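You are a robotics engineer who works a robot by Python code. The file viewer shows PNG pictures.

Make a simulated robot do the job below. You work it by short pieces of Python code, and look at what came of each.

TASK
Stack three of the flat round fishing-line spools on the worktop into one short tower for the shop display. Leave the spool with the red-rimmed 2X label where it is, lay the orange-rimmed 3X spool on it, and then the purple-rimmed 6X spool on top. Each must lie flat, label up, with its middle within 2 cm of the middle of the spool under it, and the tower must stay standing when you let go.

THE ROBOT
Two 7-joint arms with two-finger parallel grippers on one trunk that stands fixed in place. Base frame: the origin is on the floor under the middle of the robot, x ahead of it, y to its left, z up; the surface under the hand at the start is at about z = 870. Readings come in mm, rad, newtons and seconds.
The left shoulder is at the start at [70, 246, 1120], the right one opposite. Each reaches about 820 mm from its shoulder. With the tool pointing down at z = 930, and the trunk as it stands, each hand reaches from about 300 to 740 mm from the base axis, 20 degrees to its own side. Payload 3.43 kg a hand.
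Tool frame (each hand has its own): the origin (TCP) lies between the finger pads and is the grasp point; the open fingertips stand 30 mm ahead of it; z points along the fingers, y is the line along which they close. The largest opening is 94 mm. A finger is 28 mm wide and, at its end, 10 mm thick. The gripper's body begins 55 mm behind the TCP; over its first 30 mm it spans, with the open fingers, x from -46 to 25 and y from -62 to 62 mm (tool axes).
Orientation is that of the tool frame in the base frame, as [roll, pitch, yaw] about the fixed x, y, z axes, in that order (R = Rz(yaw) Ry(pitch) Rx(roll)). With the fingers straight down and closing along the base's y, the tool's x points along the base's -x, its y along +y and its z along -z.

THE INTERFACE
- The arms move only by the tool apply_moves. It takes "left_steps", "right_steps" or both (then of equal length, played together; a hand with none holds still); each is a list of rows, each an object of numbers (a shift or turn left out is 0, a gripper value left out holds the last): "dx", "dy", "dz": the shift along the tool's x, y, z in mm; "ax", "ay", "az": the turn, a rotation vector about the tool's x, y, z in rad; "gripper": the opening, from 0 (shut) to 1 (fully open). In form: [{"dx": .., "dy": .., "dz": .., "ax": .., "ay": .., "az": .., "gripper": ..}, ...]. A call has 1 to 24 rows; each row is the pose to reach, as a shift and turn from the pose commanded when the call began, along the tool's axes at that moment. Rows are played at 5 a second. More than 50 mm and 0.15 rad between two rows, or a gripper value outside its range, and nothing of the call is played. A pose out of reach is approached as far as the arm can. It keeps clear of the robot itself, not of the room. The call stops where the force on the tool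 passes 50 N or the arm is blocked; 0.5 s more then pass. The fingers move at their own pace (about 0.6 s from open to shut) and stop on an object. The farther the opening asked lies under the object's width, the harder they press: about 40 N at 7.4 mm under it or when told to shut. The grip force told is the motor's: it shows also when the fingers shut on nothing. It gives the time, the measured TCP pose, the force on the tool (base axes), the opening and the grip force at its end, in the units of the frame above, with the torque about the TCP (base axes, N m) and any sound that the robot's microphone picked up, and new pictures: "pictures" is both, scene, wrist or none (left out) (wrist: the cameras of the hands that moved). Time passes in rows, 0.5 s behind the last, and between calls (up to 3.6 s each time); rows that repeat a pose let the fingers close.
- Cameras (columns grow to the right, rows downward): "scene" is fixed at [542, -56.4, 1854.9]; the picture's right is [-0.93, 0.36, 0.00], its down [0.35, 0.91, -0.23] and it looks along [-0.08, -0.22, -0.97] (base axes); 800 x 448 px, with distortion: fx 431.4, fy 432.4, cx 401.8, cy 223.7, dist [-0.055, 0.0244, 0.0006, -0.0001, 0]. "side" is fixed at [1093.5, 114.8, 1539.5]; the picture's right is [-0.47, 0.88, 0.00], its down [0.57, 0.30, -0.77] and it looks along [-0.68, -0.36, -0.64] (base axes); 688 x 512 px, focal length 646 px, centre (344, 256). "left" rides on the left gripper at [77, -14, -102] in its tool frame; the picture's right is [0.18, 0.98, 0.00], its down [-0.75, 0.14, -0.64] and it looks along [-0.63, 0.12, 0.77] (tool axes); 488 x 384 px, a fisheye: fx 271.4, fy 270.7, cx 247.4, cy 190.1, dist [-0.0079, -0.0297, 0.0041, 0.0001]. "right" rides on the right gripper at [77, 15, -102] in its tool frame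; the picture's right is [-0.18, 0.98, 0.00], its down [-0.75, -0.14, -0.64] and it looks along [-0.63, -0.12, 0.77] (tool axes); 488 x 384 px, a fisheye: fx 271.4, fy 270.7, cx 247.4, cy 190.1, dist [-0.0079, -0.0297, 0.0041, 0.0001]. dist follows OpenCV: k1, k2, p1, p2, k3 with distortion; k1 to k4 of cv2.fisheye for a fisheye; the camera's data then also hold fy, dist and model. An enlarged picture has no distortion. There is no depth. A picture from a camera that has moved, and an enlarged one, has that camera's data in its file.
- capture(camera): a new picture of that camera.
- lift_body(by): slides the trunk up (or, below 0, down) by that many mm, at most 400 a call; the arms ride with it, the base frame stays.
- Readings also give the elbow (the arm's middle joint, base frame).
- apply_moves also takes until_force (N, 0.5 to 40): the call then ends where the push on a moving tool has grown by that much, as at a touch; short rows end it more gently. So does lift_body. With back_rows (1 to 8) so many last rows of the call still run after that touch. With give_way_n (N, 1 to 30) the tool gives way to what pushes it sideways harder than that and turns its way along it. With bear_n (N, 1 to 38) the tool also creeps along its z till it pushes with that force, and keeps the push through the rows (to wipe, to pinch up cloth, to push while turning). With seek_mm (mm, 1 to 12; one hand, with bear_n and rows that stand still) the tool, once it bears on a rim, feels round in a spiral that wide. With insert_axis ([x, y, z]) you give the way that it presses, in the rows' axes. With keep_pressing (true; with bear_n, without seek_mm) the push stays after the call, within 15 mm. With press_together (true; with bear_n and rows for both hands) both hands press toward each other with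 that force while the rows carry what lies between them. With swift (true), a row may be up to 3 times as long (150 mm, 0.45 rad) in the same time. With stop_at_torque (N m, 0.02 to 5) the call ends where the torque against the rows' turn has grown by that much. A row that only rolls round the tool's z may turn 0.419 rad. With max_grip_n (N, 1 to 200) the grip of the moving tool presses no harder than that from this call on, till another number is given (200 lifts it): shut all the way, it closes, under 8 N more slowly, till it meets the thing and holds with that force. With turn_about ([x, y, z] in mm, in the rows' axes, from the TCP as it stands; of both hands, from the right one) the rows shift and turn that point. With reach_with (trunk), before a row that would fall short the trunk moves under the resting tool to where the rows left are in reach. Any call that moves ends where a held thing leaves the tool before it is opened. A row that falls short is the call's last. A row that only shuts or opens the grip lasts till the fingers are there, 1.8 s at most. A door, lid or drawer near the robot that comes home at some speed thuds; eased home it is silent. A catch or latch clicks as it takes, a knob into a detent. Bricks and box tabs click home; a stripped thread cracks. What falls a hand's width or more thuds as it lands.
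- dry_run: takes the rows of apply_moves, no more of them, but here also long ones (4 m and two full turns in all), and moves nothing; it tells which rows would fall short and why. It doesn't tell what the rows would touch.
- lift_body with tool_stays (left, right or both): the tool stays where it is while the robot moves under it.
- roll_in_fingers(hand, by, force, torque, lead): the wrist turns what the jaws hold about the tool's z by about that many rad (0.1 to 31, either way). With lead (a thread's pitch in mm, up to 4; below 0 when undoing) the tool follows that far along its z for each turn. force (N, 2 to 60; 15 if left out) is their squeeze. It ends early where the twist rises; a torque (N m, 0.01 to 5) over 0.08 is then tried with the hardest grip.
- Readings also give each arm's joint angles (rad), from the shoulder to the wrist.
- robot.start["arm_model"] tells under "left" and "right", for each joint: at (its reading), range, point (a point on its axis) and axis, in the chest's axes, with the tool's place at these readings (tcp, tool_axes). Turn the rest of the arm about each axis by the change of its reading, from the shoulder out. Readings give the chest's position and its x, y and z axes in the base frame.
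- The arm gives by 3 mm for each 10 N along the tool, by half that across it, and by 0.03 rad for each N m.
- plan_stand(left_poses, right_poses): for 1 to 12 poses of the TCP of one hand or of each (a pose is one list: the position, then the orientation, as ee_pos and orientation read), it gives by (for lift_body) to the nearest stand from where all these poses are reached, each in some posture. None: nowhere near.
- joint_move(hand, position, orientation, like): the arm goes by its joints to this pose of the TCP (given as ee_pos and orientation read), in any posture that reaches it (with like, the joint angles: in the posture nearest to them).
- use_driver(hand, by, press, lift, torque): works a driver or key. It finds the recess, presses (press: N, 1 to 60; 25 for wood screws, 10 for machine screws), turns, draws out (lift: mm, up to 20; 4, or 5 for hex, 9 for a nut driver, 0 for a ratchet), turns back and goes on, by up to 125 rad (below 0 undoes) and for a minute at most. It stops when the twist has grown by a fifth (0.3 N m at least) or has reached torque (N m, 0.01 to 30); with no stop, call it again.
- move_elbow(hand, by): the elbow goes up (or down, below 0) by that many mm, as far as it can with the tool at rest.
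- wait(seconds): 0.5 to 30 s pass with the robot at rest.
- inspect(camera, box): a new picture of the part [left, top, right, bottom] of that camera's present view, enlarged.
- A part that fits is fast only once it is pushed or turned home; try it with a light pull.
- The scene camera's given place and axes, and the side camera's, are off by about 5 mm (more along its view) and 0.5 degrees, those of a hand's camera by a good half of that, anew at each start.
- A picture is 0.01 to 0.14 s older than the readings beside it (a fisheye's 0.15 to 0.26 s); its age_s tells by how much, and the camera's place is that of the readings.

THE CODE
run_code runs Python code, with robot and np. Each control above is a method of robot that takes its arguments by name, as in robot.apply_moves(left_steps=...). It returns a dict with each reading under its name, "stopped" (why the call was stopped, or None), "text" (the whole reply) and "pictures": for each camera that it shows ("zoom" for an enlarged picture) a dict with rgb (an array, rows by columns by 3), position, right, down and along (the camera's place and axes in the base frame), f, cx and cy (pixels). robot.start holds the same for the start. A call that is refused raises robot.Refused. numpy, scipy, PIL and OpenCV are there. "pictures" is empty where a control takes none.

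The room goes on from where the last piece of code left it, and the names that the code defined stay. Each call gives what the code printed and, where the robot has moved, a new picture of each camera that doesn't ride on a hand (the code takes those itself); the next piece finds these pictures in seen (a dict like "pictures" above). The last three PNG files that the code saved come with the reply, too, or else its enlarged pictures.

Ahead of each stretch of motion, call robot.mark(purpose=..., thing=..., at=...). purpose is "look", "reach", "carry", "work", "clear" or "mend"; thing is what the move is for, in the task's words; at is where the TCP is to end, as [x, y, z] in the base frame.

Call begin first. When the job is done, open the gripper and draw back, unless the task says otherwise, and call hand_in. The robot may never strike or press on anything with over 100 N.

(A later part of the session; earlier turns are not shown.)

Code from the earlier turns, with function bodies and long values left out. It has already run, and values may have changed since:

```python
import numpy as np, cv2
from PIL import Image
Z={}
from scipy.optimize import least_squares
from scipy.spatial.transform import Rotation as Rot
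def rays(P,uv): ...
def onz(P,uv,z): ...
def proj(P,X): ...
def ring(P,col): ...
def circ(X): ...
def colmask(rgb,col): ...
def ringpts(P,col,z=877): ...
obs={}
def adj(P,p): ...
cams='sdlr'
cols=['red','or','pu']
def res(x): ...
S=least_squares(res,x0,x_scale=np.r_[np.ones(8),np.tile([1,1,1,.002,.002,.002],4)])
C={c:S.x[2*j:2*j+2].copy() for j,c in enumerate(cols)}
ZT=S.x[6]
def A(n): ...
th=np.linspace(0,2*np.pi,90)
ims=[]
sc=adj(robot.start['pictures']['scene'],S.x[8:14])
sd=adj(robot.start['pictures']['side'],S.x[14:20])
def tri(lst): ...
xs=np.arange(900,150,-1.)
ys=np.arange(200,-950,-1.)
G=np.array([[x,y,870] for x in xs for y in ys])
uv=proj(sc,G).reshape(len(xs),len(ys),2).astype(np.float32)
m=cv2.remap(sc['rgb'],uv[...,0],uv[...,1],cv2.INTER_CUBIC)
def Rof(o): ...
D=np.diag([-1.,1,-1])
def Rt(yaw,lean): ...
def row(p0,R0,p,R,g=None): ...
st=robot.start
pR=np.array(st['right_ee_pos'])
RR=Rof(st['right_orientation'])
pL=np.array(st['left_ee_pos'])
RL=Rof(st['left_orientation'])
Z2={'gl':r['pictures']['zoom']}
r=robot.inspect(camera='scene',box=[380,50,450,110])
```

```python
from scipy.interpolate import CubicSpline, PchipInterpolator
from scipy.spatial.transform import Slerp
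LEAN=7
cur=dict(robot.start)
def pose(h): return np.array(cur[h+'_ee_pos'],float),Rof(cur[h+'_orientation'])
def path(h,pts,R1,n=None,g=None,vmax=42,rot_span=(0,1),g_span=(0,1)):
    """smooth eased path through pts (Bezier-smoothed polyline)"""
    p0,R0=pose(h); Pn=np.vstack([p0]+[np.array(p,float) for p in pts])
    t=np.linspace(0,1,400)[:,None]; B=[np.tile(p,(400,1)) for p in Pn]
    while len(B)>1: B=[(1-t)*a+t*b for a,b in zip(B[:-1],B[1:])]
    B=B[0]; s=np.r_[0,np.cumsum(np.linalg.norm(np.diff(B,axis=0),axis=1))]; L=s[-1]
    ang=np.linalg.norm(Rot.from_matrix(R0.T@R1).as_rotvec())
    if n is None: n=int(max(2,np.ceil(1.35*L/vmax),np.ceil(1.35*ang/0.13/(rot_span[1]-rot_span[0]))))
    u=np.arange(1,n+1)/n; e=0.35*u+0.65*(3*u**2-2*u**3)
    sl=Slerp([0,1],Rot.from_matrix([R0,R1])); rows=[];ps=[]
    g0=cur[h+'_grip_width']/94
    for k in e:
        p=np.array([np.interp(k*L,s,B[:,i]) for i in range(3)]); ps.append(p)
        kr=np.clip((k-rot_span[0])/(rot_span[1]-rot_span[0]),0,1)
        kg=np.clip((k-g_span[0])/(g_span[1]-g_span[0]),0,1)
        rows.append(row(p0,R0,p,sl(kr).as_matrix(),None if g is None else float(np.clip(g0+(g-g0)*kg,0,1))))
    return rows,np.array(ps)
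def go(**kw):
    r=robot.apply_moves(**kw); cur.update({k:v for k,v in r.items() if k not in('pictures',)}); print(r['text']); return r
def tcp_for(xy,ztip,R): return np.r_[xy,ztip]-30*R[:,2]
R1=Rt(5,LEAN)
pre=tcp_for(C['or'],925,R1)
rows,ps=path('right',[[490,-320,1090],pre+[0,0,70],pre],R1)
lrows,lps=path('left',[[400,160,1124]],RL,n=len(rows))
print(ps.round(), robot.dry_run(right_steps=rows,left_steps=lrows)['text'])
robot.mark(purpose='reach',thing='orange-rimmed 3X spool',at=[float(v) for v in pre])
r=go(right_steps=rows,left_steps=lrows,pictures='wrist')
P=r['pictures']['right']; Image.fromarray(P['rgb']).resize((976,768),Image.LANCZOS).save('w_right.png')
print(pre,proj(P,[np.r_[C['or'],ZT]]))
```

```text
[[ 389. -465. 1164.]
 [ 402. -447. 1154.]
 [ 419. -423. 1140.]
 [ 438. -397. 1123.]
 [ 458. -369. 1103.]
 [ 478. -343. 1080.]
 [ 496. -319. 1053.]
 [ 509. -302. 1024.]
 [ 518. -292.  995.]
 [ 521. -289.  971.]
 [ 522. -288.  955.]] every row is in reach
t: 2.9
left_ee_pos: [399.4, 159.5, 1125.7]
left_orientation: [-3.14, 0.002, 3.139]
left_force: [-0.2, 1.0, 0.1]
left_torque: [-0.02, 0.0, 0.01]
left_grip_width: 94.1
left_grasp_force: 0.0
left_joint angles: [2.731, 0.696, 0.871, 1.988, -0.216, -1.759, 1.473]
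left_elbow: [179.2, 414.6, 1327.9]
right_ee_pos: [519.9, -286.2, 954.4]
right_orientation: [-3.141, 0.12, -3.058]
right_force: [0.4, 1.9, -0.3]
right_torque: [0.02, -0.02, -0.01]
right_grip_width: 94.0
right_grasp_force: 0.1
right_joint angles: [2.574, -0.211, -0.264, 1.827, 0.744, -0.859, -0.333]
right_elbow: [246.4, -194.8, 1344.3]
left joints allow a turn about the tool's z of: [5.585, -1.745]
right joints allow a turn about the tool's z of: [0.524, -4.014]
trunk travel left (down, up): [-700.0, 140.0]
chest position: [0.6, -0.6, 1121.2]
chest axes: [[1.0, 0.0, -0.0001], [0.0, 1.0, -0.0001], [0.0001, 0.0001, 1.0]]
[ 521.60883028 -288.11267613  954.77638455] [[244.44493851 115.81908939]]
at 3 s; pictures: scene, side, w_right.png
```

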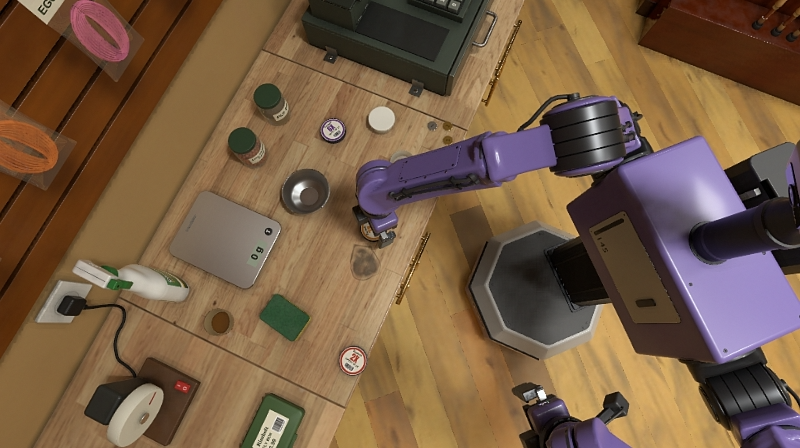

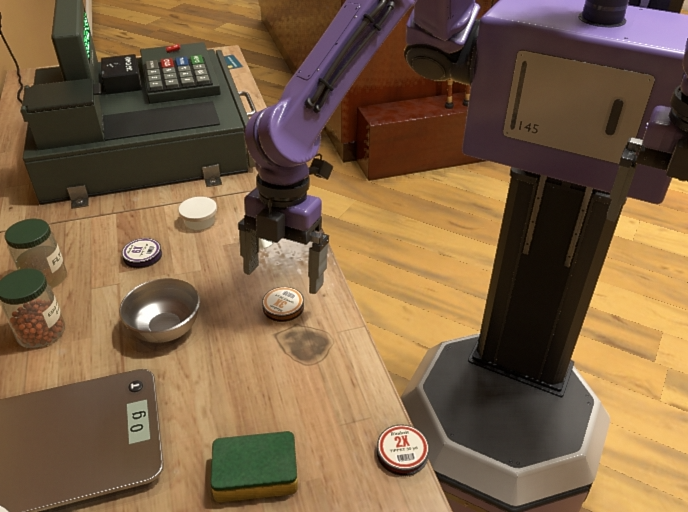

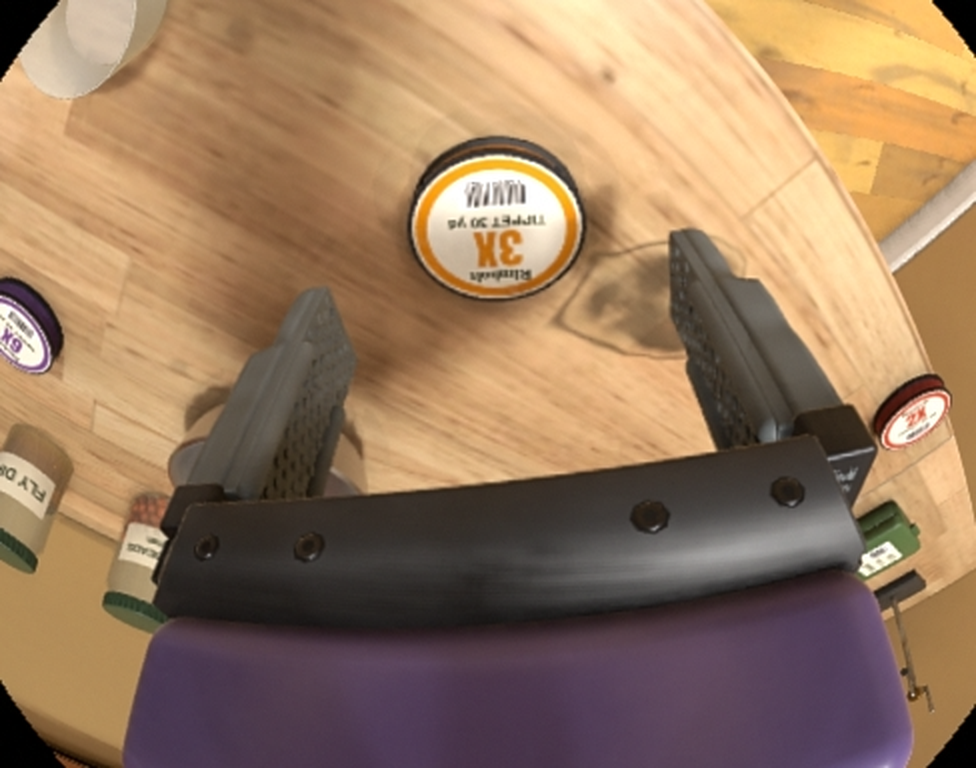

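```python
r=robot.wait(seconds=0.5) if False else None
r=robot.capture(camera='right'); print(r['text']); cur.update({k:v for k,v in r.items() if k!='pictures'})
def zoom(name,cam,c,h,store=None):
    r=robot.inspect(camera=cam,box=[int(c[0]-h),int(c[1]-h),int(c[0]+h),int(c[1]+h)])
    P=r['pictures']['zoom']; (Z if store is None else store)[name]=P; return P
P=zoom('r1_or','right',(248,110),55)
c=ringpts(P,'or',ZT)
for z in [880,883,886,889]: print(z,circ(onz(P,c,z)))
zoom('f1','right',(160,165),40,Z2);zoom('f2','right',(345,135),40,Z2)
zoom('g1','side',(283,275),55,Z2)
p,R=pose('right')
def mark(P,X,scale=1):
    im=P['rgb'].copy()
    for q in proj(P,X): cv2.circle(im,tuple(np.round(q).astype(int)),3,(0,255,0),-1)
    return im
tips=np.array([[x,y,30] for x in(-14,14) for y in(-57,-47,47,57)])
X=p+tips@R.T
Image.fromarray(np.hstack([P['rgb'],mark(Z2['f1'],X),mark(Z2['f2'],X)])).save('a.png')
Image.fromarray(mark(adj(Z2['g1'],S.x[14:20]),X)).save('b.png')
```

```text
taken
880 (array([ 528.92220301, -285.30647352]), np.float64(28.48104536563623), np.float64(0.054020264162097334))
883 (array([ 527.11671506, -285.20284507]), np.float64(27.963835098707804), np.float64(0.05303926662888742))
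886 (array([ 525.31122711, -285.09921661]), np.float64(27.446624831779612), np.float64(0.052058269095677026))
889 (array([ 523.50573916, -284.99558816]), np.float64(26.929414564837888), np.float64(0.05107727156246808))
at 3 s; pictures: a.png, b.png
```

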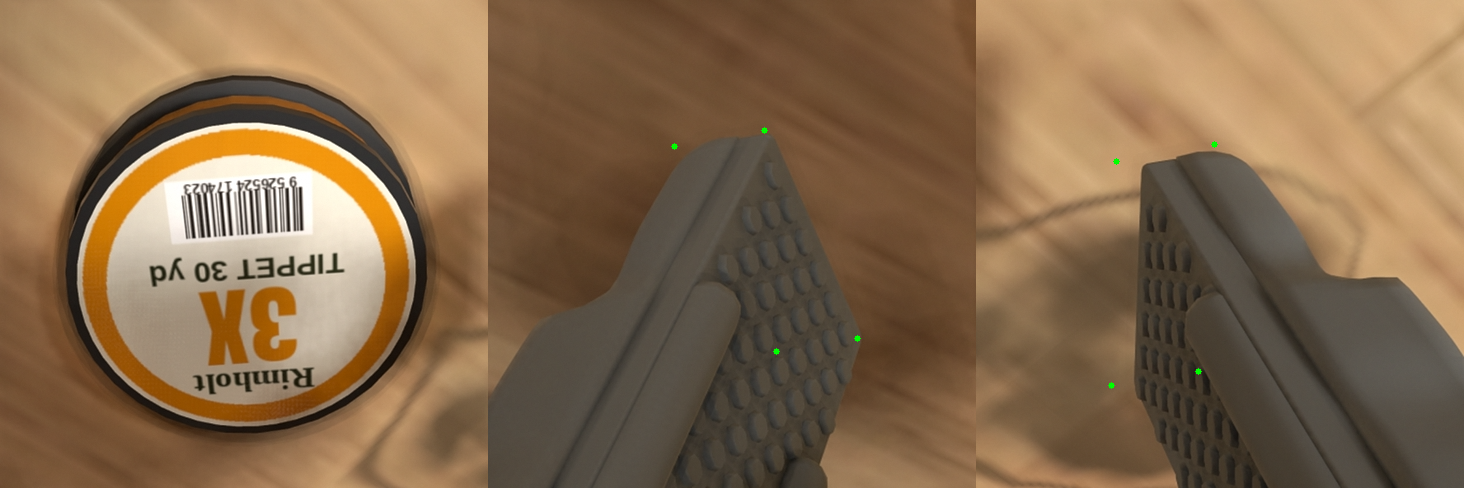

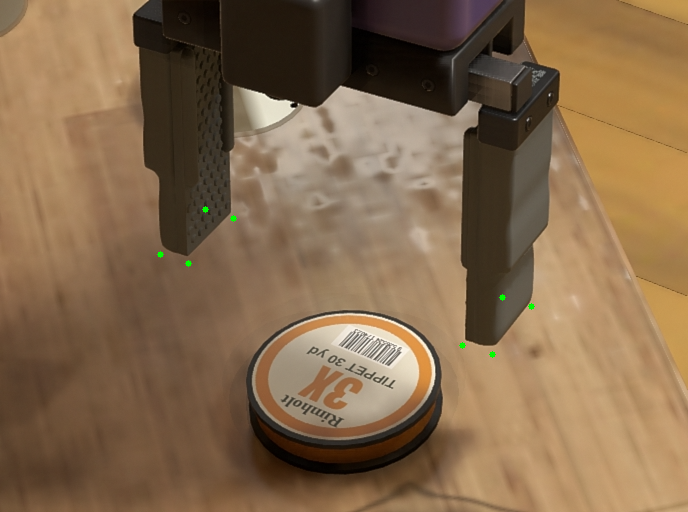

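```python
P=Z['r1_or']; ce=circ(onz(P,c,ZT))[0]
print('flange r',np.linalg.norm(onz(P,[(66,280),(427,272),(248,432)],ZT)[:,:2]-ce,axis=1))
for z in [870,871,872,873]: print(z,np.linalg.norm(onz(P,[(246,75),(170,92)],z)[:,:2]-ce,axis=1))
C['or']=np.array([525.6,-286.7])
tg=tcp_for(C['or'],875.5,R1)
robot.mark(purpose='reach',thing='orange-rimmed 3X spool',at=[float(v) for v in tg])
p0,R0=pose('right')
rows=[row(p0,R0,np.r_[tg[:2],z],R1) for z in [p0[2]-14,p0[2]-28,tg[2]+9,tg[2]+3,tg[2]]]
r=go(right_steps=rows,until_force=6,pictures='wrist'); print(tg)
P=r['pictures']['right']; Image.fromarray(P['rgb']).resize((976,768),Image.LANCZOS).save('w_right.png')
Image.fromarray(zoom('g1','side',(283,295),50,Z2)['rgb']).save('b.png')
```

```text
flange r [30.45812643 30.95797981 30.488615  ]
870 [29.89990314 29.835383  ]
871 [30.27943091 30.17968359]
872 [30.6589884  30.52526282]
873 [31.03857451 30.87207776]
t: 5.4
left_ee_pos: [399.8, 159.4, 1125.6]
left_orientation: [3.141, 0.0, 3.141]
left_force: [0.2, -1.1, -0.1]
left_torque: [-0.02, 0.01, 0.0]
left_grip_width: 94.1
left_grasp_force: 0.1
left_joint angles: [2.73, 0.696, 0.869, 1.986, -0.215, -1.759, 1.473]
left_elbow: [182.1, 413.9, 1330.0]
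right_ee_pos: [522.4, -287.6, 902.7]
right_orientation: [3.142, 0.121, -3.053]
right_force: [0.0, 0.2, -0.3]
right_torque: [-0.02, 0.03, 0.02]
right_grip_width: 94.0
right_grasp_force: 0.0
right_joint angles: [2.459, -0.175, -0.244, 1.812, 0.728, -0.73, -0.401]
right_elbow: [272.9, -202.9, 1325.0]
right joints allow a turn about the tool's z of: [0.873, -4.014]
trunk travel left (down, up): [-700.0, 140.0]
chest position: [0.6, -0.7, 1121.2]
chest axes: [[1.0, 0.0, -0.0001], [0.0, 1.0, 0.0], [0.0001, 0.0, 1.0]]
[ 521.95783219 -287.01864839  905.27638455]
at 5 s; pictures: scene, side, w_right.png, b.png
```

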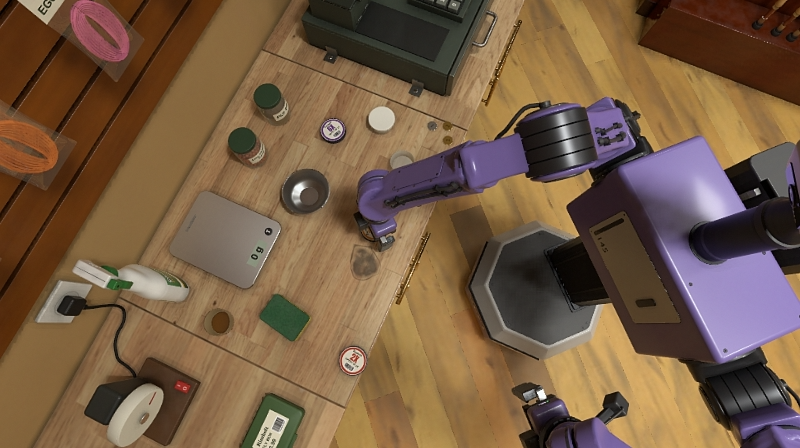

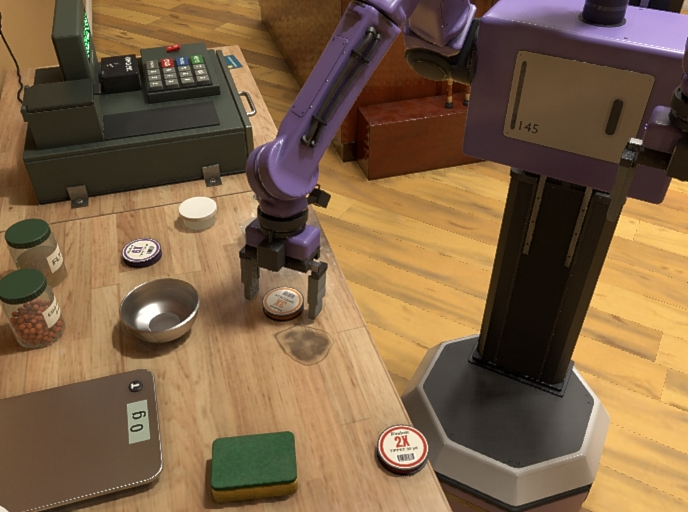

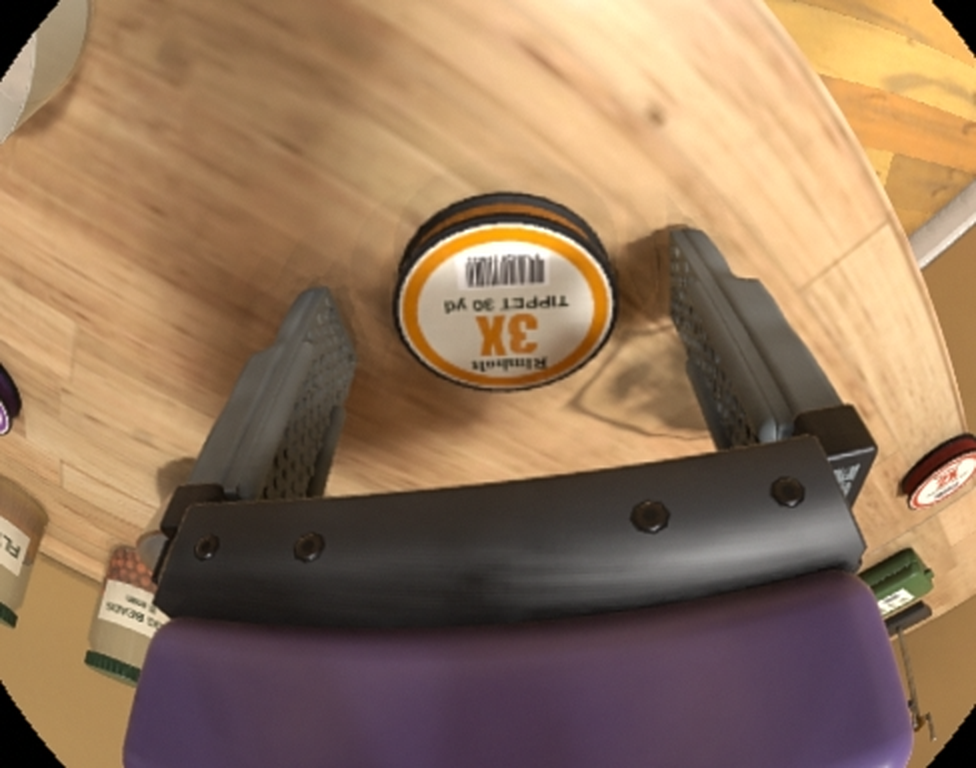

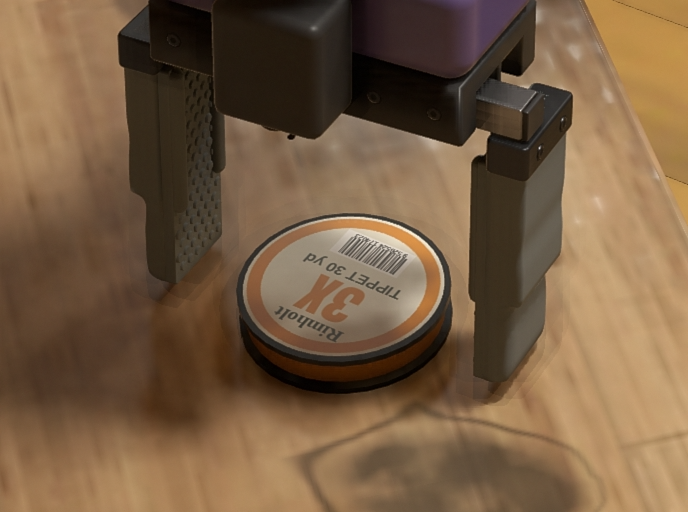

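```python
robot.mark(purpose='reach',thing='orange-rimmed 3X spool',at=cur['right_ee_pos'])
r=go(right_steps=[{'gripper':0.5}],max_grip_n=20,pictures='wrist')
P=zoom('r2_or','right',(252,150),65)
c=ringpts(P,'or',ZT)
for z in [882,885,888]: print(z,circ(onz(P,c,z)))
Image.fromarray(P['rgb']).save('a.png')
Image.fromarray(zoom('g1','side',(283,295),50,Z2)['rgb']).save('b.png')
```

```text
t: 7.2
left_ee_pos: [399.8, 159.5, 1125.6]
left_orientation: [3.141, 0.0, 3.141]
left_force: [1.1, -0.2, 0.0]
left_mean force: [0.14, 0.04, 0.09]
left_torque: [0.02, 0.01, -0.03]
left_grip_width: 94.1
left_grasp_force: 0.0
left_joint angles: [2.73, 0.695, 0.869, 1.986, -0.215, -1.759, 1.473]
left_elbow: [182.1, 413.9, 1330.0]
right_ee_pos: [522.4, -287.3, 903.0]
right_orientation: [3.141, 0.117, -3.05]
right_force: [0.0, -0.1, 0.1]
right_mean force: [-0.16, 0.19, 0.02]
right_torque: [-0.02, 0.0, 0.01]
right_grip_width: 60.4
right_grasp_force: 18.6
right_joint angles: [2.459, -0.175, -0.243, 1.812, 0.726, -0.731, -0.4]
right_elbow: [272.9, -202.9, 1325.0]
right joints allow a turn about the tool's z of: [0.873, -4.014]
trunk travel left (down, up): [-700.0, 140.0]
chest position: [0.6, -0.7, 1121.2]
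chest axes: [[1.0, 0.0, -0.0001], [0.0, 1.0, 0.0], [0.0001, 0.0, 1.0]]
882 (array([ 530.35901414, -287.5086361 ]), np.float64(28.41827967752897), np.float64(0.06197132166079419))
885 (array([ 527.83005816, -287.39875004]), np.float64(27.67628804103478), np.float64(0.060353271486878385))
888 (array([ 525.30110217, -287.28886398]), np.float64(26.934296404554562), np.float64(0.05873522131297072))
at 7 s; pictures: scene, side, a.png, b.png
```

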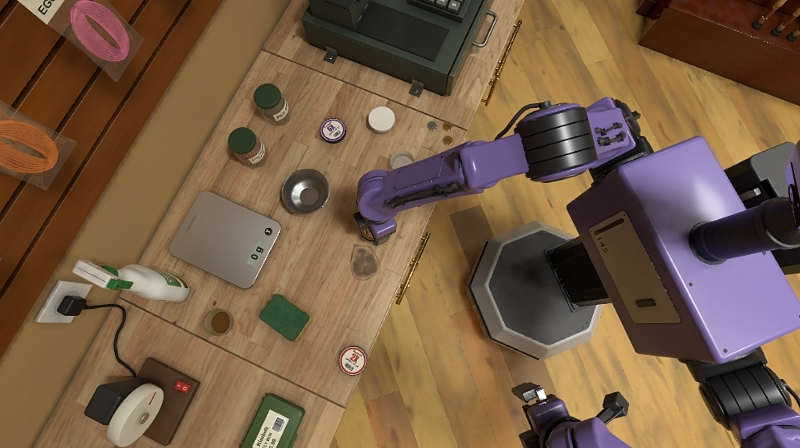

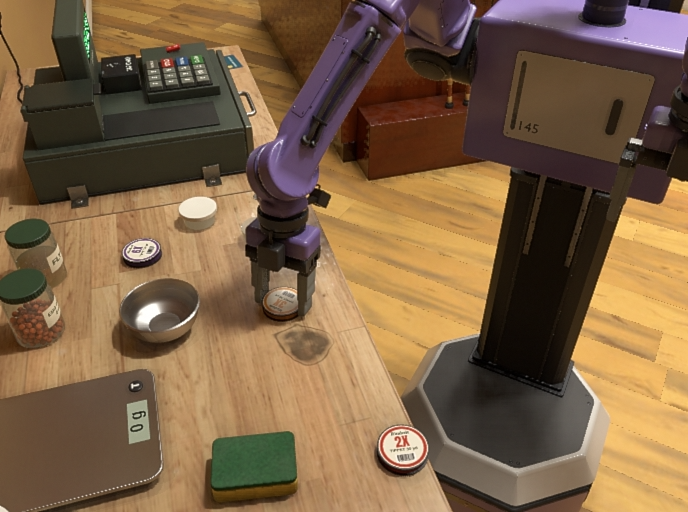

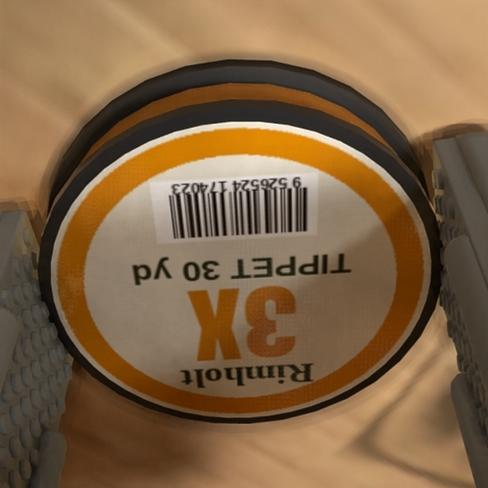

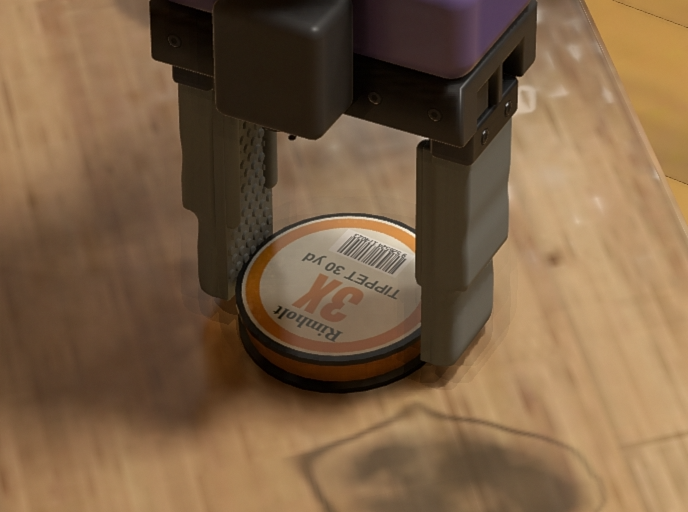

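```python
pg,Rg=pose('right')
off=Rg.T@(np.r_[526.8,-287.2,ZT]-pg)   # top centre of held spool, tool frame
print(off)
R2=Rot.from_euler('z',15,degrees=True).as_matrix()@Rg
pre=np.r_[C['red'],ZT+13+28]-R2@off
rows,ps=path('right',[pg+[0,0,75],(pg+pre)/2+[0,0,45],pre+[-15,-30,25],pre],R2,rot_span=(0.1,1),vmax=40)
print(ps.round(),robot.dry_run(right_steps=rows)['text'])
robot.mark(purpose='carry',thing='orange-rimmed 3X spool',at=[float(v) for v in pre])
r=go(right_steps=rows,pictures='wrist'); print(pre)
P=zoom('r3','right',(250,125),80,Z2)
Image.fromarray(P['rgb']).save('a.png')
Image.fromarray(zoom('g1','side',(403,430),55,Z2)['rgb']).save('b.png')
```

```text
[-2.26615303 -0.31372852 18.3325812 ]
[[ 524. -285.  918.]
 [ 530. -273.  937.]
 [ 543. -250.  951.]
 [ 560. -220.  960.]
 [ 578. -187.  964.]
 [ 598. -153.  966.]
 [ 616. -120.  965.]
 [ 633.  -89.  962.]
 [ 648.  -63.  957.]
 [ 659.  -43.  951.]
 [ 665.  -31.  944.]] every row is in reach
t: 10.1
left_ee_pos: [399.8, 159.5, 1125.6]
left_orientation: [3.141, 0.0, 3.141]
left_force: [-0.6, -0.4, -0.4]
left_torque: [-0.03, 0.0, 0.0]
left_grip_width: 94.1
left_grasp_force: 0.0
left_joint angles: [2.728, 0.696, 0.869, 1.988, -0.22, -1.756, 1.471]
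left_elbow: [180.1, 415.1, 1329.5]
right_ee_pos: [666.2, -32.5, 946.6]
right_orientation: [-3.139, 0.124, -2.79]
right_force: [0.2, -0.9, -1.0]
right_torque: [0.01, 0.01, -0.01]
right_grip_width: 60.2
right_grasp_force: 16.9
right_joint angles: [1.972, -0.3, 0.182, 0.668, 0.33, -1.37, 0.4]
right_elbow: [334.7, -154.6, 1200.7]
right joints allow a turn about the tool's z of: [1.745, -3.665]
trunk travel left (down, up): [-700.0, 140.0]
chest position: [0.4, 0.3, 1120.6]
chest axes: [[1.0, 0.0, -0.0001], [0.0, 1.0, 0.0], [0.0001, 0.0, 1.0]]
[664.98873519 -30.85999334 944.        ]
at 10 s; pictures: scene, side, a.png, b.png
```

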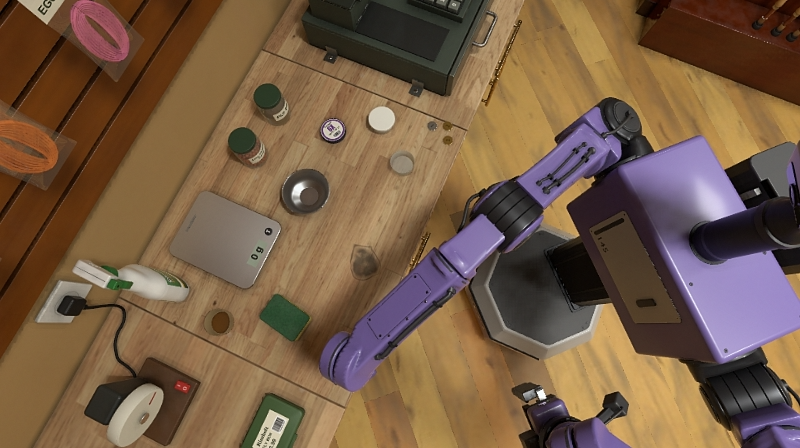

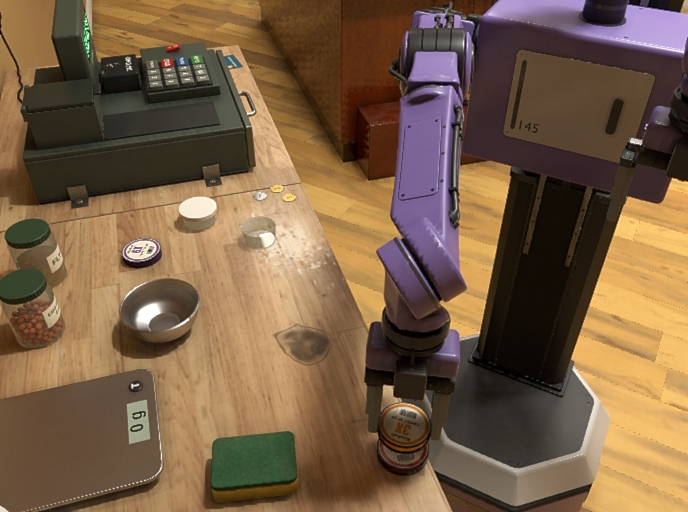

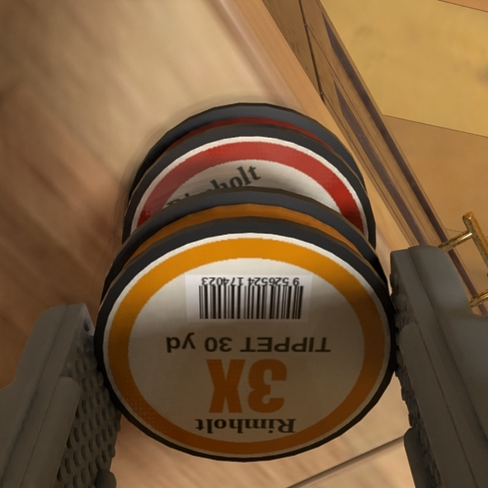

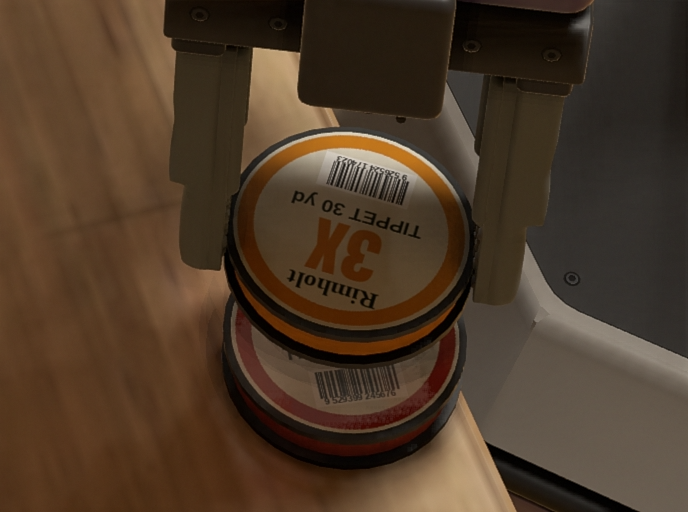

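```python
def ringfit(P,col,z0,smin=150,vmin=60,hr=None,show=None):
    h=cv2.cvtColor(np.ascontiguousarray(P['rgb']),cv2.COLOR_RGB2HSV).astype(int)
    H,Sx,V=h[...,0],h[...,1],h[...,2]
    m={'red':(H<6)|(H>170),'or':(H>=9)&(H<24),'pu':(H>125)&(H<172)}[col]&(Sx>smin)&(V>vmin)
    return m.astype(np.uint8)
def radial_edges(P,ce,z,angs,r0=25.8,r1=29.2):
    # outer edge of the coloured ring: strongest step in blue/green towards the white border
    im=P['rgb'].astype(np.float32); g=np.log(im[...,1]+im[...,2]+10)
    out=[];rr=np.linspace(r0,r1,40)
    for a in np.radians(angs):
        uv=proj(P,np.c_[ce[0]+rr*np.cos(a),ce[1]+rr*np.sin(a),np.full(len(rr),z)]).astype(np.float32)
        v=cv2.remap(g,uv[None,:,0],uv[None,:,1],cv2.INTER_LINEAR)[0]
        d=v[4:]-v[:-4]; i=np.argmax(d)
        if d[i]>0.12: out.append(uv[i+2])
    return np.array(out,float)
def fixr(P,uv,z,ce,r):
    X=onz(P,uv,z)[:,:2]
    s=least_squares(lambda c:np.linalg.norm(X-c,axis=1)-r,ce,loss='soft_l1',f_scale=.2); return s.x,np.std(s.fun)
p,R=pose('right'); top=p+R@off; print('held top',top)
Pw=Z2['r3'];Ps=adj(Z2['g1'],S.x[14:20])
ims=[]
for P,ra in [(Pw,np.arange(140,265,3)),(Ps,np.arange(-45,85,3))]:
    im=P['rgb'].copy()
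    for nm,ce,z,angs in [('or',top[:2],top[2],np.arange(0,360,5)),('red',C['red'],ZT,ra)]:
        for it in range(3):
            uv=radial_edges(P,ce,z,angs,*( (23.5,31) if it==0 else (25.8,29.2)))
            ce,sd_=fixr(P,uv,z,ce,27.6)
        print(nm,ce.round(1),round(sd_,2),len(uv),circ(onz(P,uv,z)))
        for q in uv: cv2.circle(im,tuple(np.round(q).astype(int)),1,(0,255,0),-1)
    ims.append(im[:488])
Image.fromarray(np.hstack(ims)).save('a.png')
```

```text
held top [670.56421024 -31.28385475 928.68933088]
or [670.4 -30.9] 0.67 58 (array([669.92854797, -30.77071853]), np.float64(28.209343944466934), np.float64(0.6029283901184609))
red [670.4 -27.9] 0.04 42 (array([670.45388623, -27.87673325]), np.float64(27.671530600414833), np.float64(0.03997370998858935))
or [670.  -30.8] 0.18 72 (array([669.99391078, -30.84797767]), np.float64(27.679193335623886), np.float64(0.17700761935511417))
red [669.4 -29.7] 0.07 44 (array([669.37205089, -29.73299653]), np.float64(27.64469819953915), np.float64(0.06707618541053693))
at 10 s; pictures: a.png
```

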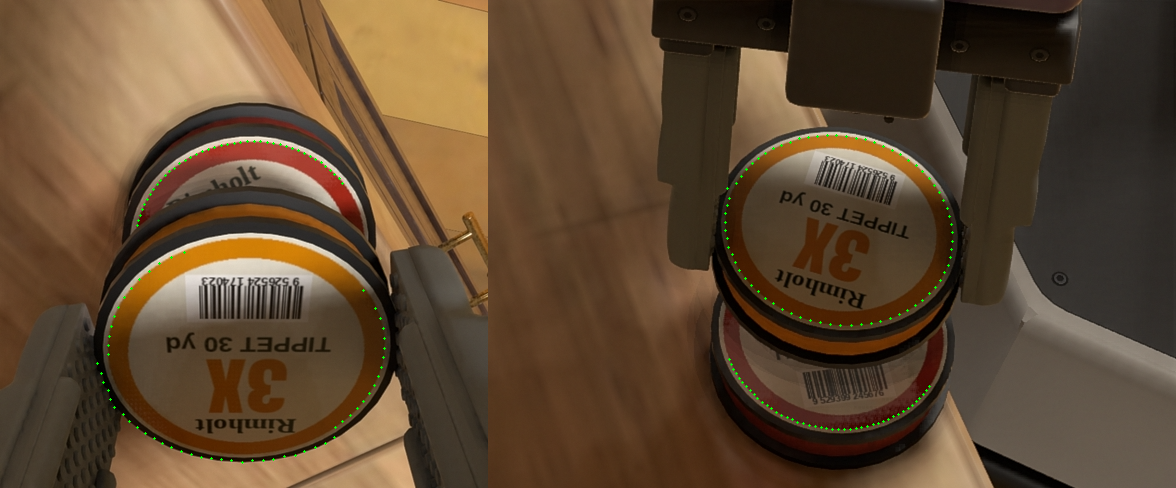

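```python
p0,R0=pose('right')
xy=p0[:2]+[-0.3,1.2]
robot.mark(purpose='carry',thing='orange-rimmed 3X spool',at=[float(xy[0]),float(xy[1]),916.0])
rows=[row(p0,R0,np.r_[xy,p0[2]-d],R0) for d in [10,19,24,27,29,30.5,32,33.5]]
r=go(right_steps=rows,until_force=3,pictures='wrist'); print(r['stopped'])
Image.fromarray(zoom('r3','right',(250,135),80,Z2)['rgb']).save('a.png')
Image.fromarray(zoom('g1','side',(403,435),50,Z2)['rgb']).save('b.png')
```

```text
t: 12.5
left_ee_pos: [399.7, 159.6, 1125.5]
left_orientation: [3.141, 0.0, 3.141]
left_force: [0.3, -0.7, 0.2]
left_torque: [0.04, -0.01, 0.02]
left_grip_width: 94.1
left_grasp_force: 0.1
left_joint angles: [2.735, 0.693, 0.871, 1.979, -0.204, -1.77, 1.473]
left_elbow: [179.8, 415.1, 1326.9]
right_ee_pos: [665.3, -32.1, 918.8]
right_orientation: [3.141, 0.125, -2.79]
right_force: [0.4, 0.0, 0.2]
right_torque: [0.0, 0.06, -0.01]
right_grip_width: 60.2
right_grasp_force: 17.0
right_joint angles: [1.927, -0.286, 0.225, 0.67, 0.246, -1.323, 0.407]
right_elbow: [337.0, -155.9, 1183.4]
right joints allow a turn about the tool's z of: [2.094, -3.665]
trunk travel left (down, up): [-697.0, 143.0]
chest position: [0.0, 0.0, 1116.6]
chest axes: [[1.0, 0.0, -0.0001], [0.0, 1.0, -0.0001], [0.0001, 0.0001, 1.0]]
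stopped in row 8 (right hand): the force on the tool changed by as much as was asked; the commanded pose now lies on the row's line, as far along as the tool got
stopped in row 8 (right hand): the force on the tool changed by as much as was asked; the commanded pose now lies on the row's line, as far along as the tool got
at 13 s; pictures: scene, side, a.png, b.png
```

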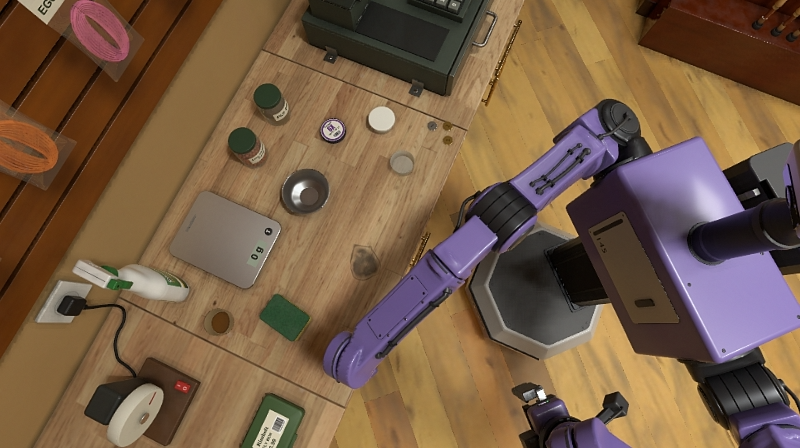

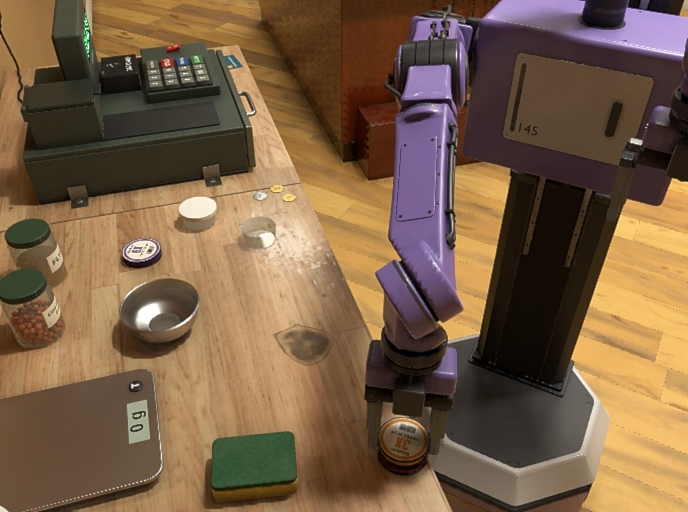

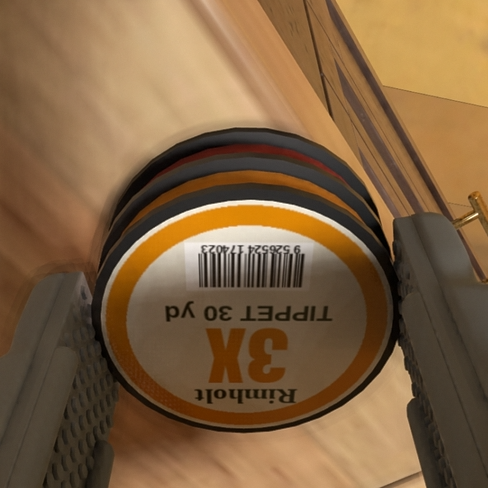

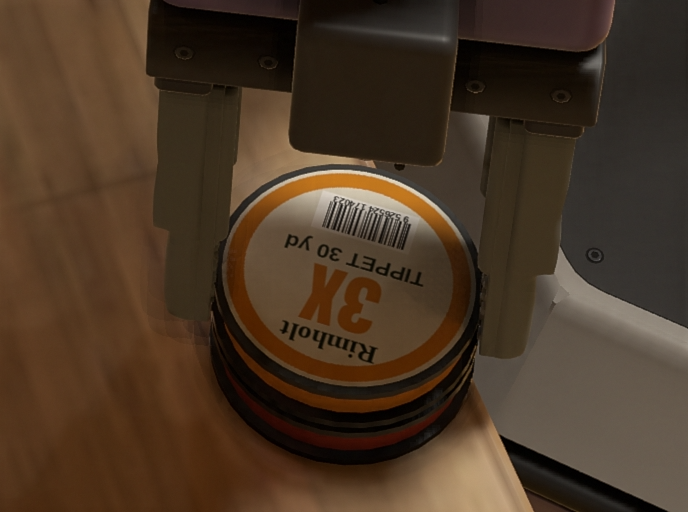

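```python
p,R=pose('right'); top=p+R@off; print('held top',top)
Ps=adj(Z2['g1'],S.x[14:20])
for z in [898,901]:
    ce=top[:2]
    for it in range(3):
        uv=radial_edges(Ps,ce,z,np.arange(0,360,5),*( (23.5,31) if it==0 else (25.8,29.2))); ce,sd_=fixr(Ps,uv,z,ce,27.6)
    print(z,ce,sd_)
r=robot.inspect(camera='side',box=[372,440,436,482]); Image.fromarray(r['pictures']['zoom']['rgb']).resize((1032,768),Image.LANCZOS).point(lambda v:min(255,int(255*(v/255)**0.6))).save('a.png')
Pl=robot.capture(camera='left')['pictures']['left']; uv=proj(Pl,[[669,-30,890]])[0]; print(uv)
Image.fromarray(zoom('l','left',uv,28,Z2)['rgb']).save('b.png')
```

```text
held top [669.66103645 -30.82282017 900.89280644]
898 [667.82405839 -30.41171249] 0.08297341954212835
901 [669.82309473 -29.75340731] 0.18570619702042368
[118.24504436 200.56165572]
at 13 s; pictures: a.png, b.png
```

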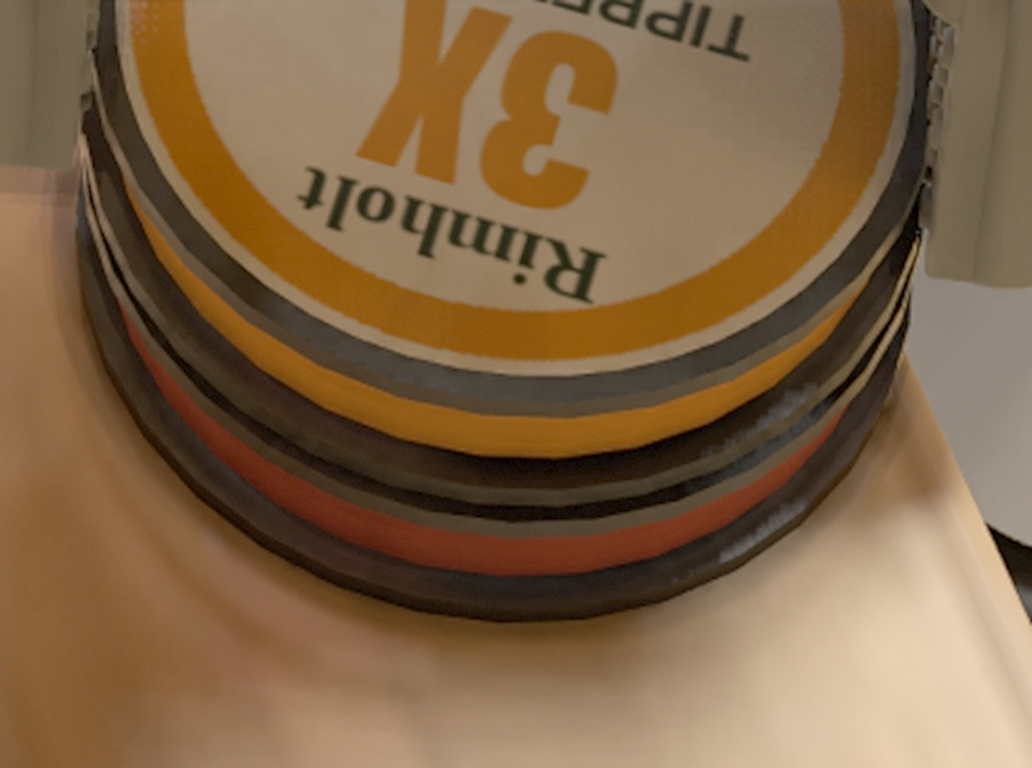

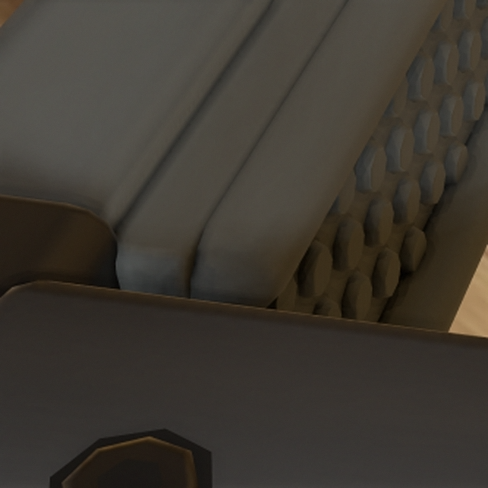

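```python
p0,R0=pose('right')
robot.mark(purpose='clear',thing='orange-rimmed 3X spool',at=[float(p0[0]),float(p0[1]),float(p0[2]+36)])
dn=p0+[0,0,-2]
rows=[row(p0,R0,dn,R0),row(p0,R0,dn,R0,0.9),row(p0,R0,p0+[0,0,12],R0,0.95),row(p0,R0,p0+[-2,-2,36],R0,1.0)]
r=go(right_steps=rows)
p0,R0=pose('right')
R3=Rt(-10,LEAN)
pre=tcp_for(C['pu'],925,R3)
rows,ps=path('right',[p0+[-25,-60,35],[550,-330,1010],pre+[0,30,55],pre],R3,vmax=44)
print(ps.round(),robot.dry_run(right_steps=rows)['text'])
if r['stopped'] is None:
    robot.mark(purpose='reach',thing='purple-rimmed 6X spool',at=[float(v) for v in pre])
    r=go(right_steps=rows,pictures='wrist'); print(pre)
    P=r['pictures']['right']; Image.fromarray(P['rgb']).resize((976,768),Image.LANCZOS).save('w_right.png')
    Image.fromarray(zoom('t1','side',(403,443),40,Z2)['rgb']).save('b.png')
```

```text
t: 14.1
left_ee_pos: [399.9, 159.5, 1125.5]
left_orientation: [3.141, 0.0, 3.141]
left_force: [0.3, 0.0, 0.4]
left_torque: [-0.03, -0.01, -0.01]
left_grip_width: 94.1
left_grasp_force: 0.0
left_joint angles: [2.735, 0.693, 0.871, 1.979, -0.204, -1.77, 1.473]
left_elbow: [179.8, 415.1, 1326.9]
right_ee_pos: [663.4, -33.8, 953.4]
right_orientation: [3.141, 0.125, -2.79]
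right_force: [0.2, 0.5, 0.0]
right_torque: [-0.02, 0.01, -0.01]
right_grip_width: 94.1
right_grasp_force: 0.0
right_joint angles: [2.002, -0.274, 0.246, 0.698, 0.271, -1.379, 0.424]
right_elbow: [333.2, -158.9, 1207.3]
right joints allow a turn about the tool's z of: [1.92, -3.665]
trunk travel left (down, up): [-697.0, 143.0]
chest position: [0.2, 0.0, 1116.6]
chest axes: [[1.0, 0.0, -0.0003], [0.0, 1.0, -0.0001], [0.0003, 0.0001, 1.0]]
[[ 658.  -46.  959.]
 [ 651.  -66.  966.]
 [ 642.  -90.  972.]
 [ 631. -120.  978.]
 [ 620. -154.  984.]
 [ 608. -191.  989.]
 [ 596. -230.  993.]
 [ 584. -271.  996.]
 [ 573. -312.  997.]
 [ 563. -354.  998.]
 [ 554. -394.  998.]
 [ 546. -432.  995.]
 [ 539. -467.  991.]
 [ 534. -499.  985.]
 [ 531. -524.  977.]
 [ 529. -543.  966.]
 [ 529. -552.  955.]] every row is in reach
t: 18.0
left_ee_pos: [399.8, 159.0, 1125.7]
left_orientation: [3.141, 0.0, 3.139]
left_force: [0.5, 0.8, -0.2]
left_torque: [-0.02, 0.0, -0.01]
left_grip_width: 94.1
left_grasp_force: 0.1
left_joint angles: [2.735, 0.693, 0.871, 1.979, -0.204, -1.77, 1.473]
left_elbow: [179.8, 415.1, 1326.9]
right_ee_pos: [528.0, -553.1, 957.1]
right_orientation: [3.139, 0.119, 2.969]
right_force: [0.5, 0.2, 0.2]
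right_torque: [-0.01, -0.01, -0.04]
right_grip_width: 94.1
right_grasp_force: 0.0
right_joint angles: [2.492, 0.557, -0.307, 1.314, 0.079, -1.08, -0.021]
right_elbow: [237.9, -405.5, 1289.9]
right joints allow a turn about the tool's z of: [3.491, -3.491]
trunk travel left (down, up): [-697.0, 143.0]
chest position: [0.1, -0.5, 1116.6]
chest axes: [[1.0, 0.0, -0.0002], [0.0, 1.0, 0.0004], [0.0002, -0.0004, 1.0]]
[ 528.97647468 -552.28775413  954.77638455]
at 18 s; pictures: scene, side, w_right.png, b.png
```

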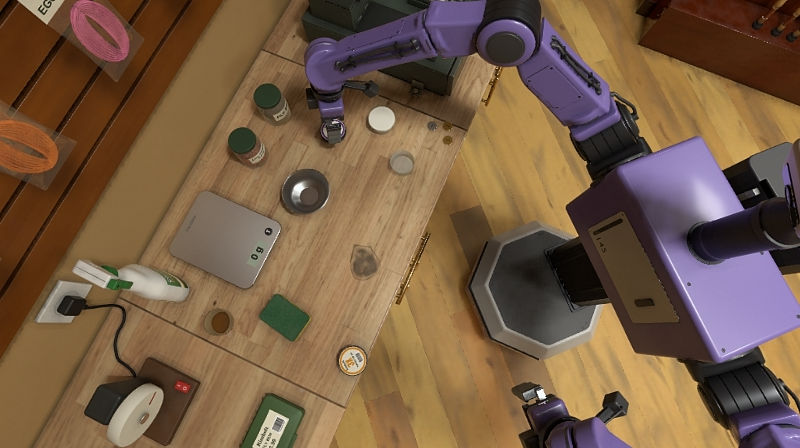

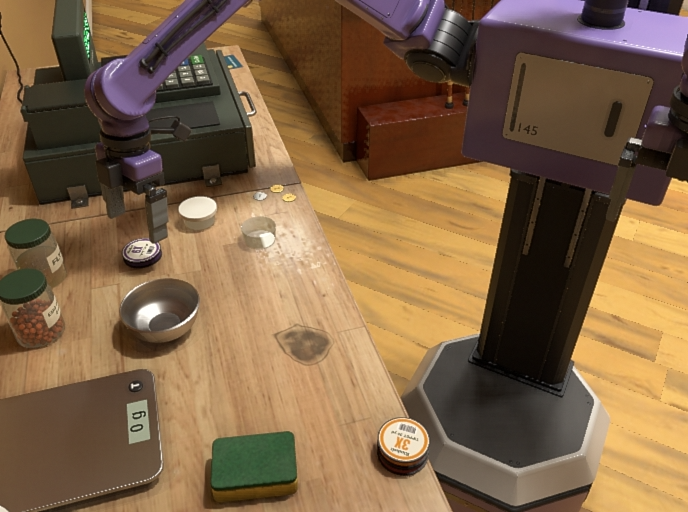

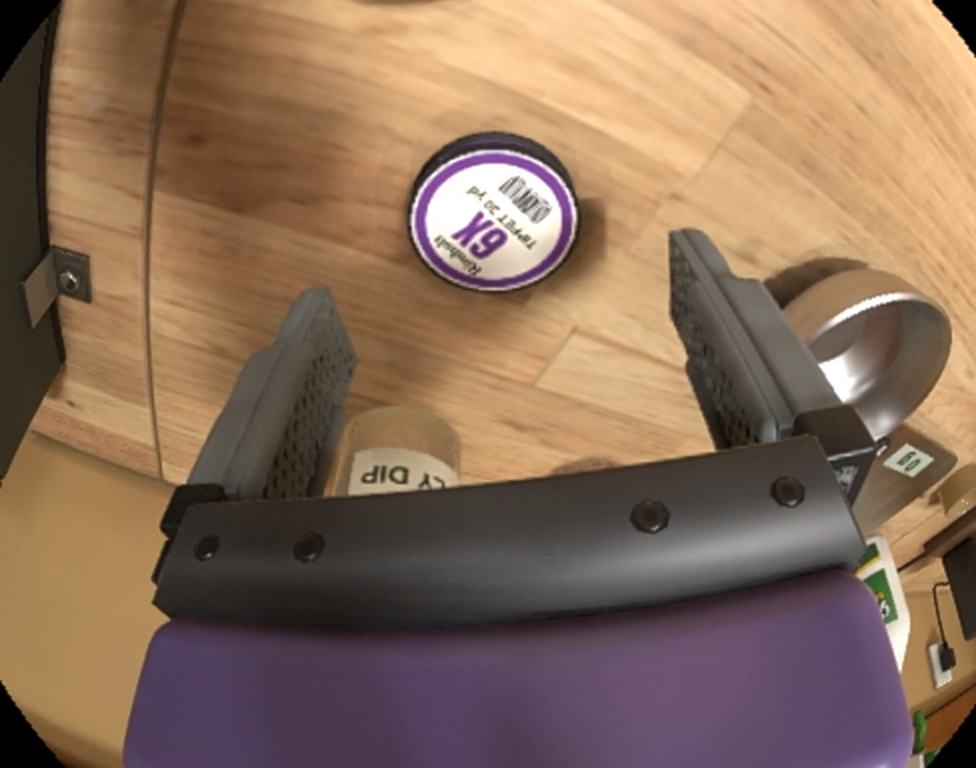

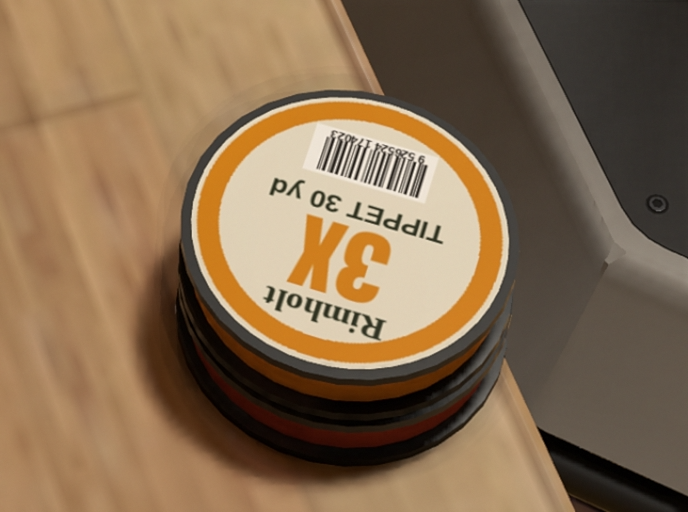

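```python
def fitring(P,ce,z,angs=np.arange(0,360,5)):
    ce=np.array(ce,float)
    for it in range(3):
        uv=radial_edges(P,ce,z,angs,*( (23.5,31) if it==0 else (25.8,29.2))); ce,s=fixr(P,uv,z,ce,27.6)
    return ce.round(1),round(s,2),round(circ(onz(P,uv,z))[1],2)
P=zoom('r4','right',(247,107),55,Z2)
for z in [883,885,887]: print('pu',z,fitring(P,C['pu'],z))
T1=adj(Z2['t1'],S.x[14:20]); T1s=adj(zoom('t1s','scene',(352,360),26,Z2),S.x[8:14])
for z in [897,898,899,900]: print('or',z,fitring(T1,C['red'],z),fitring(T1s,C['red'],z))
print('red before',fitring(A('d_red'),C['red'],ZT),fitring(A('s_red'),C['red'],ZT))
```

```text
pu 883 (array([ 536. , -553.4]), np.float64(0.07), np.float64(27.84))
pu 885 (array([ 534.9, -553. ]), np.float64(0.07), np.float64(27.51))
pu 887 (array([ 533.8, -552.7]), np.float64(0.06), np.float64(27.18))
or 897 (array([667.3, -30.6]), np.float64(0.06), np.float64(27.81)) (array([667.9, -30.2]), np.float64(0.05), np.float64(27.9))
or 898 (array([668. , -30.4]), np.float64(0.05), np.float64(27.76)) (array([667.8, -30.3]), np.float64(0.05), np.float64(27.88))
or 899 (array([668.6, -30.1]), np.float64(0.05), np.float64(27.72)) (array([667.7, -30.3]), np.float64(0.04), np.float64(27.85))
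or 900 (array([669.3, -29.9]), np.float64(0.05), np.float64(27.68)) (array([667.5, -30.3]), np.float64(0.05), np.float64(27.81))
red before (array([669.2, -29.6]), np.float64(0.06), np.float64(27.75)) (array([669.2, -29.6]), np.float64(0.04), np.float64(27.82))
at 18 s; pictures: 063_zoom.png, 064_zoom.png
```

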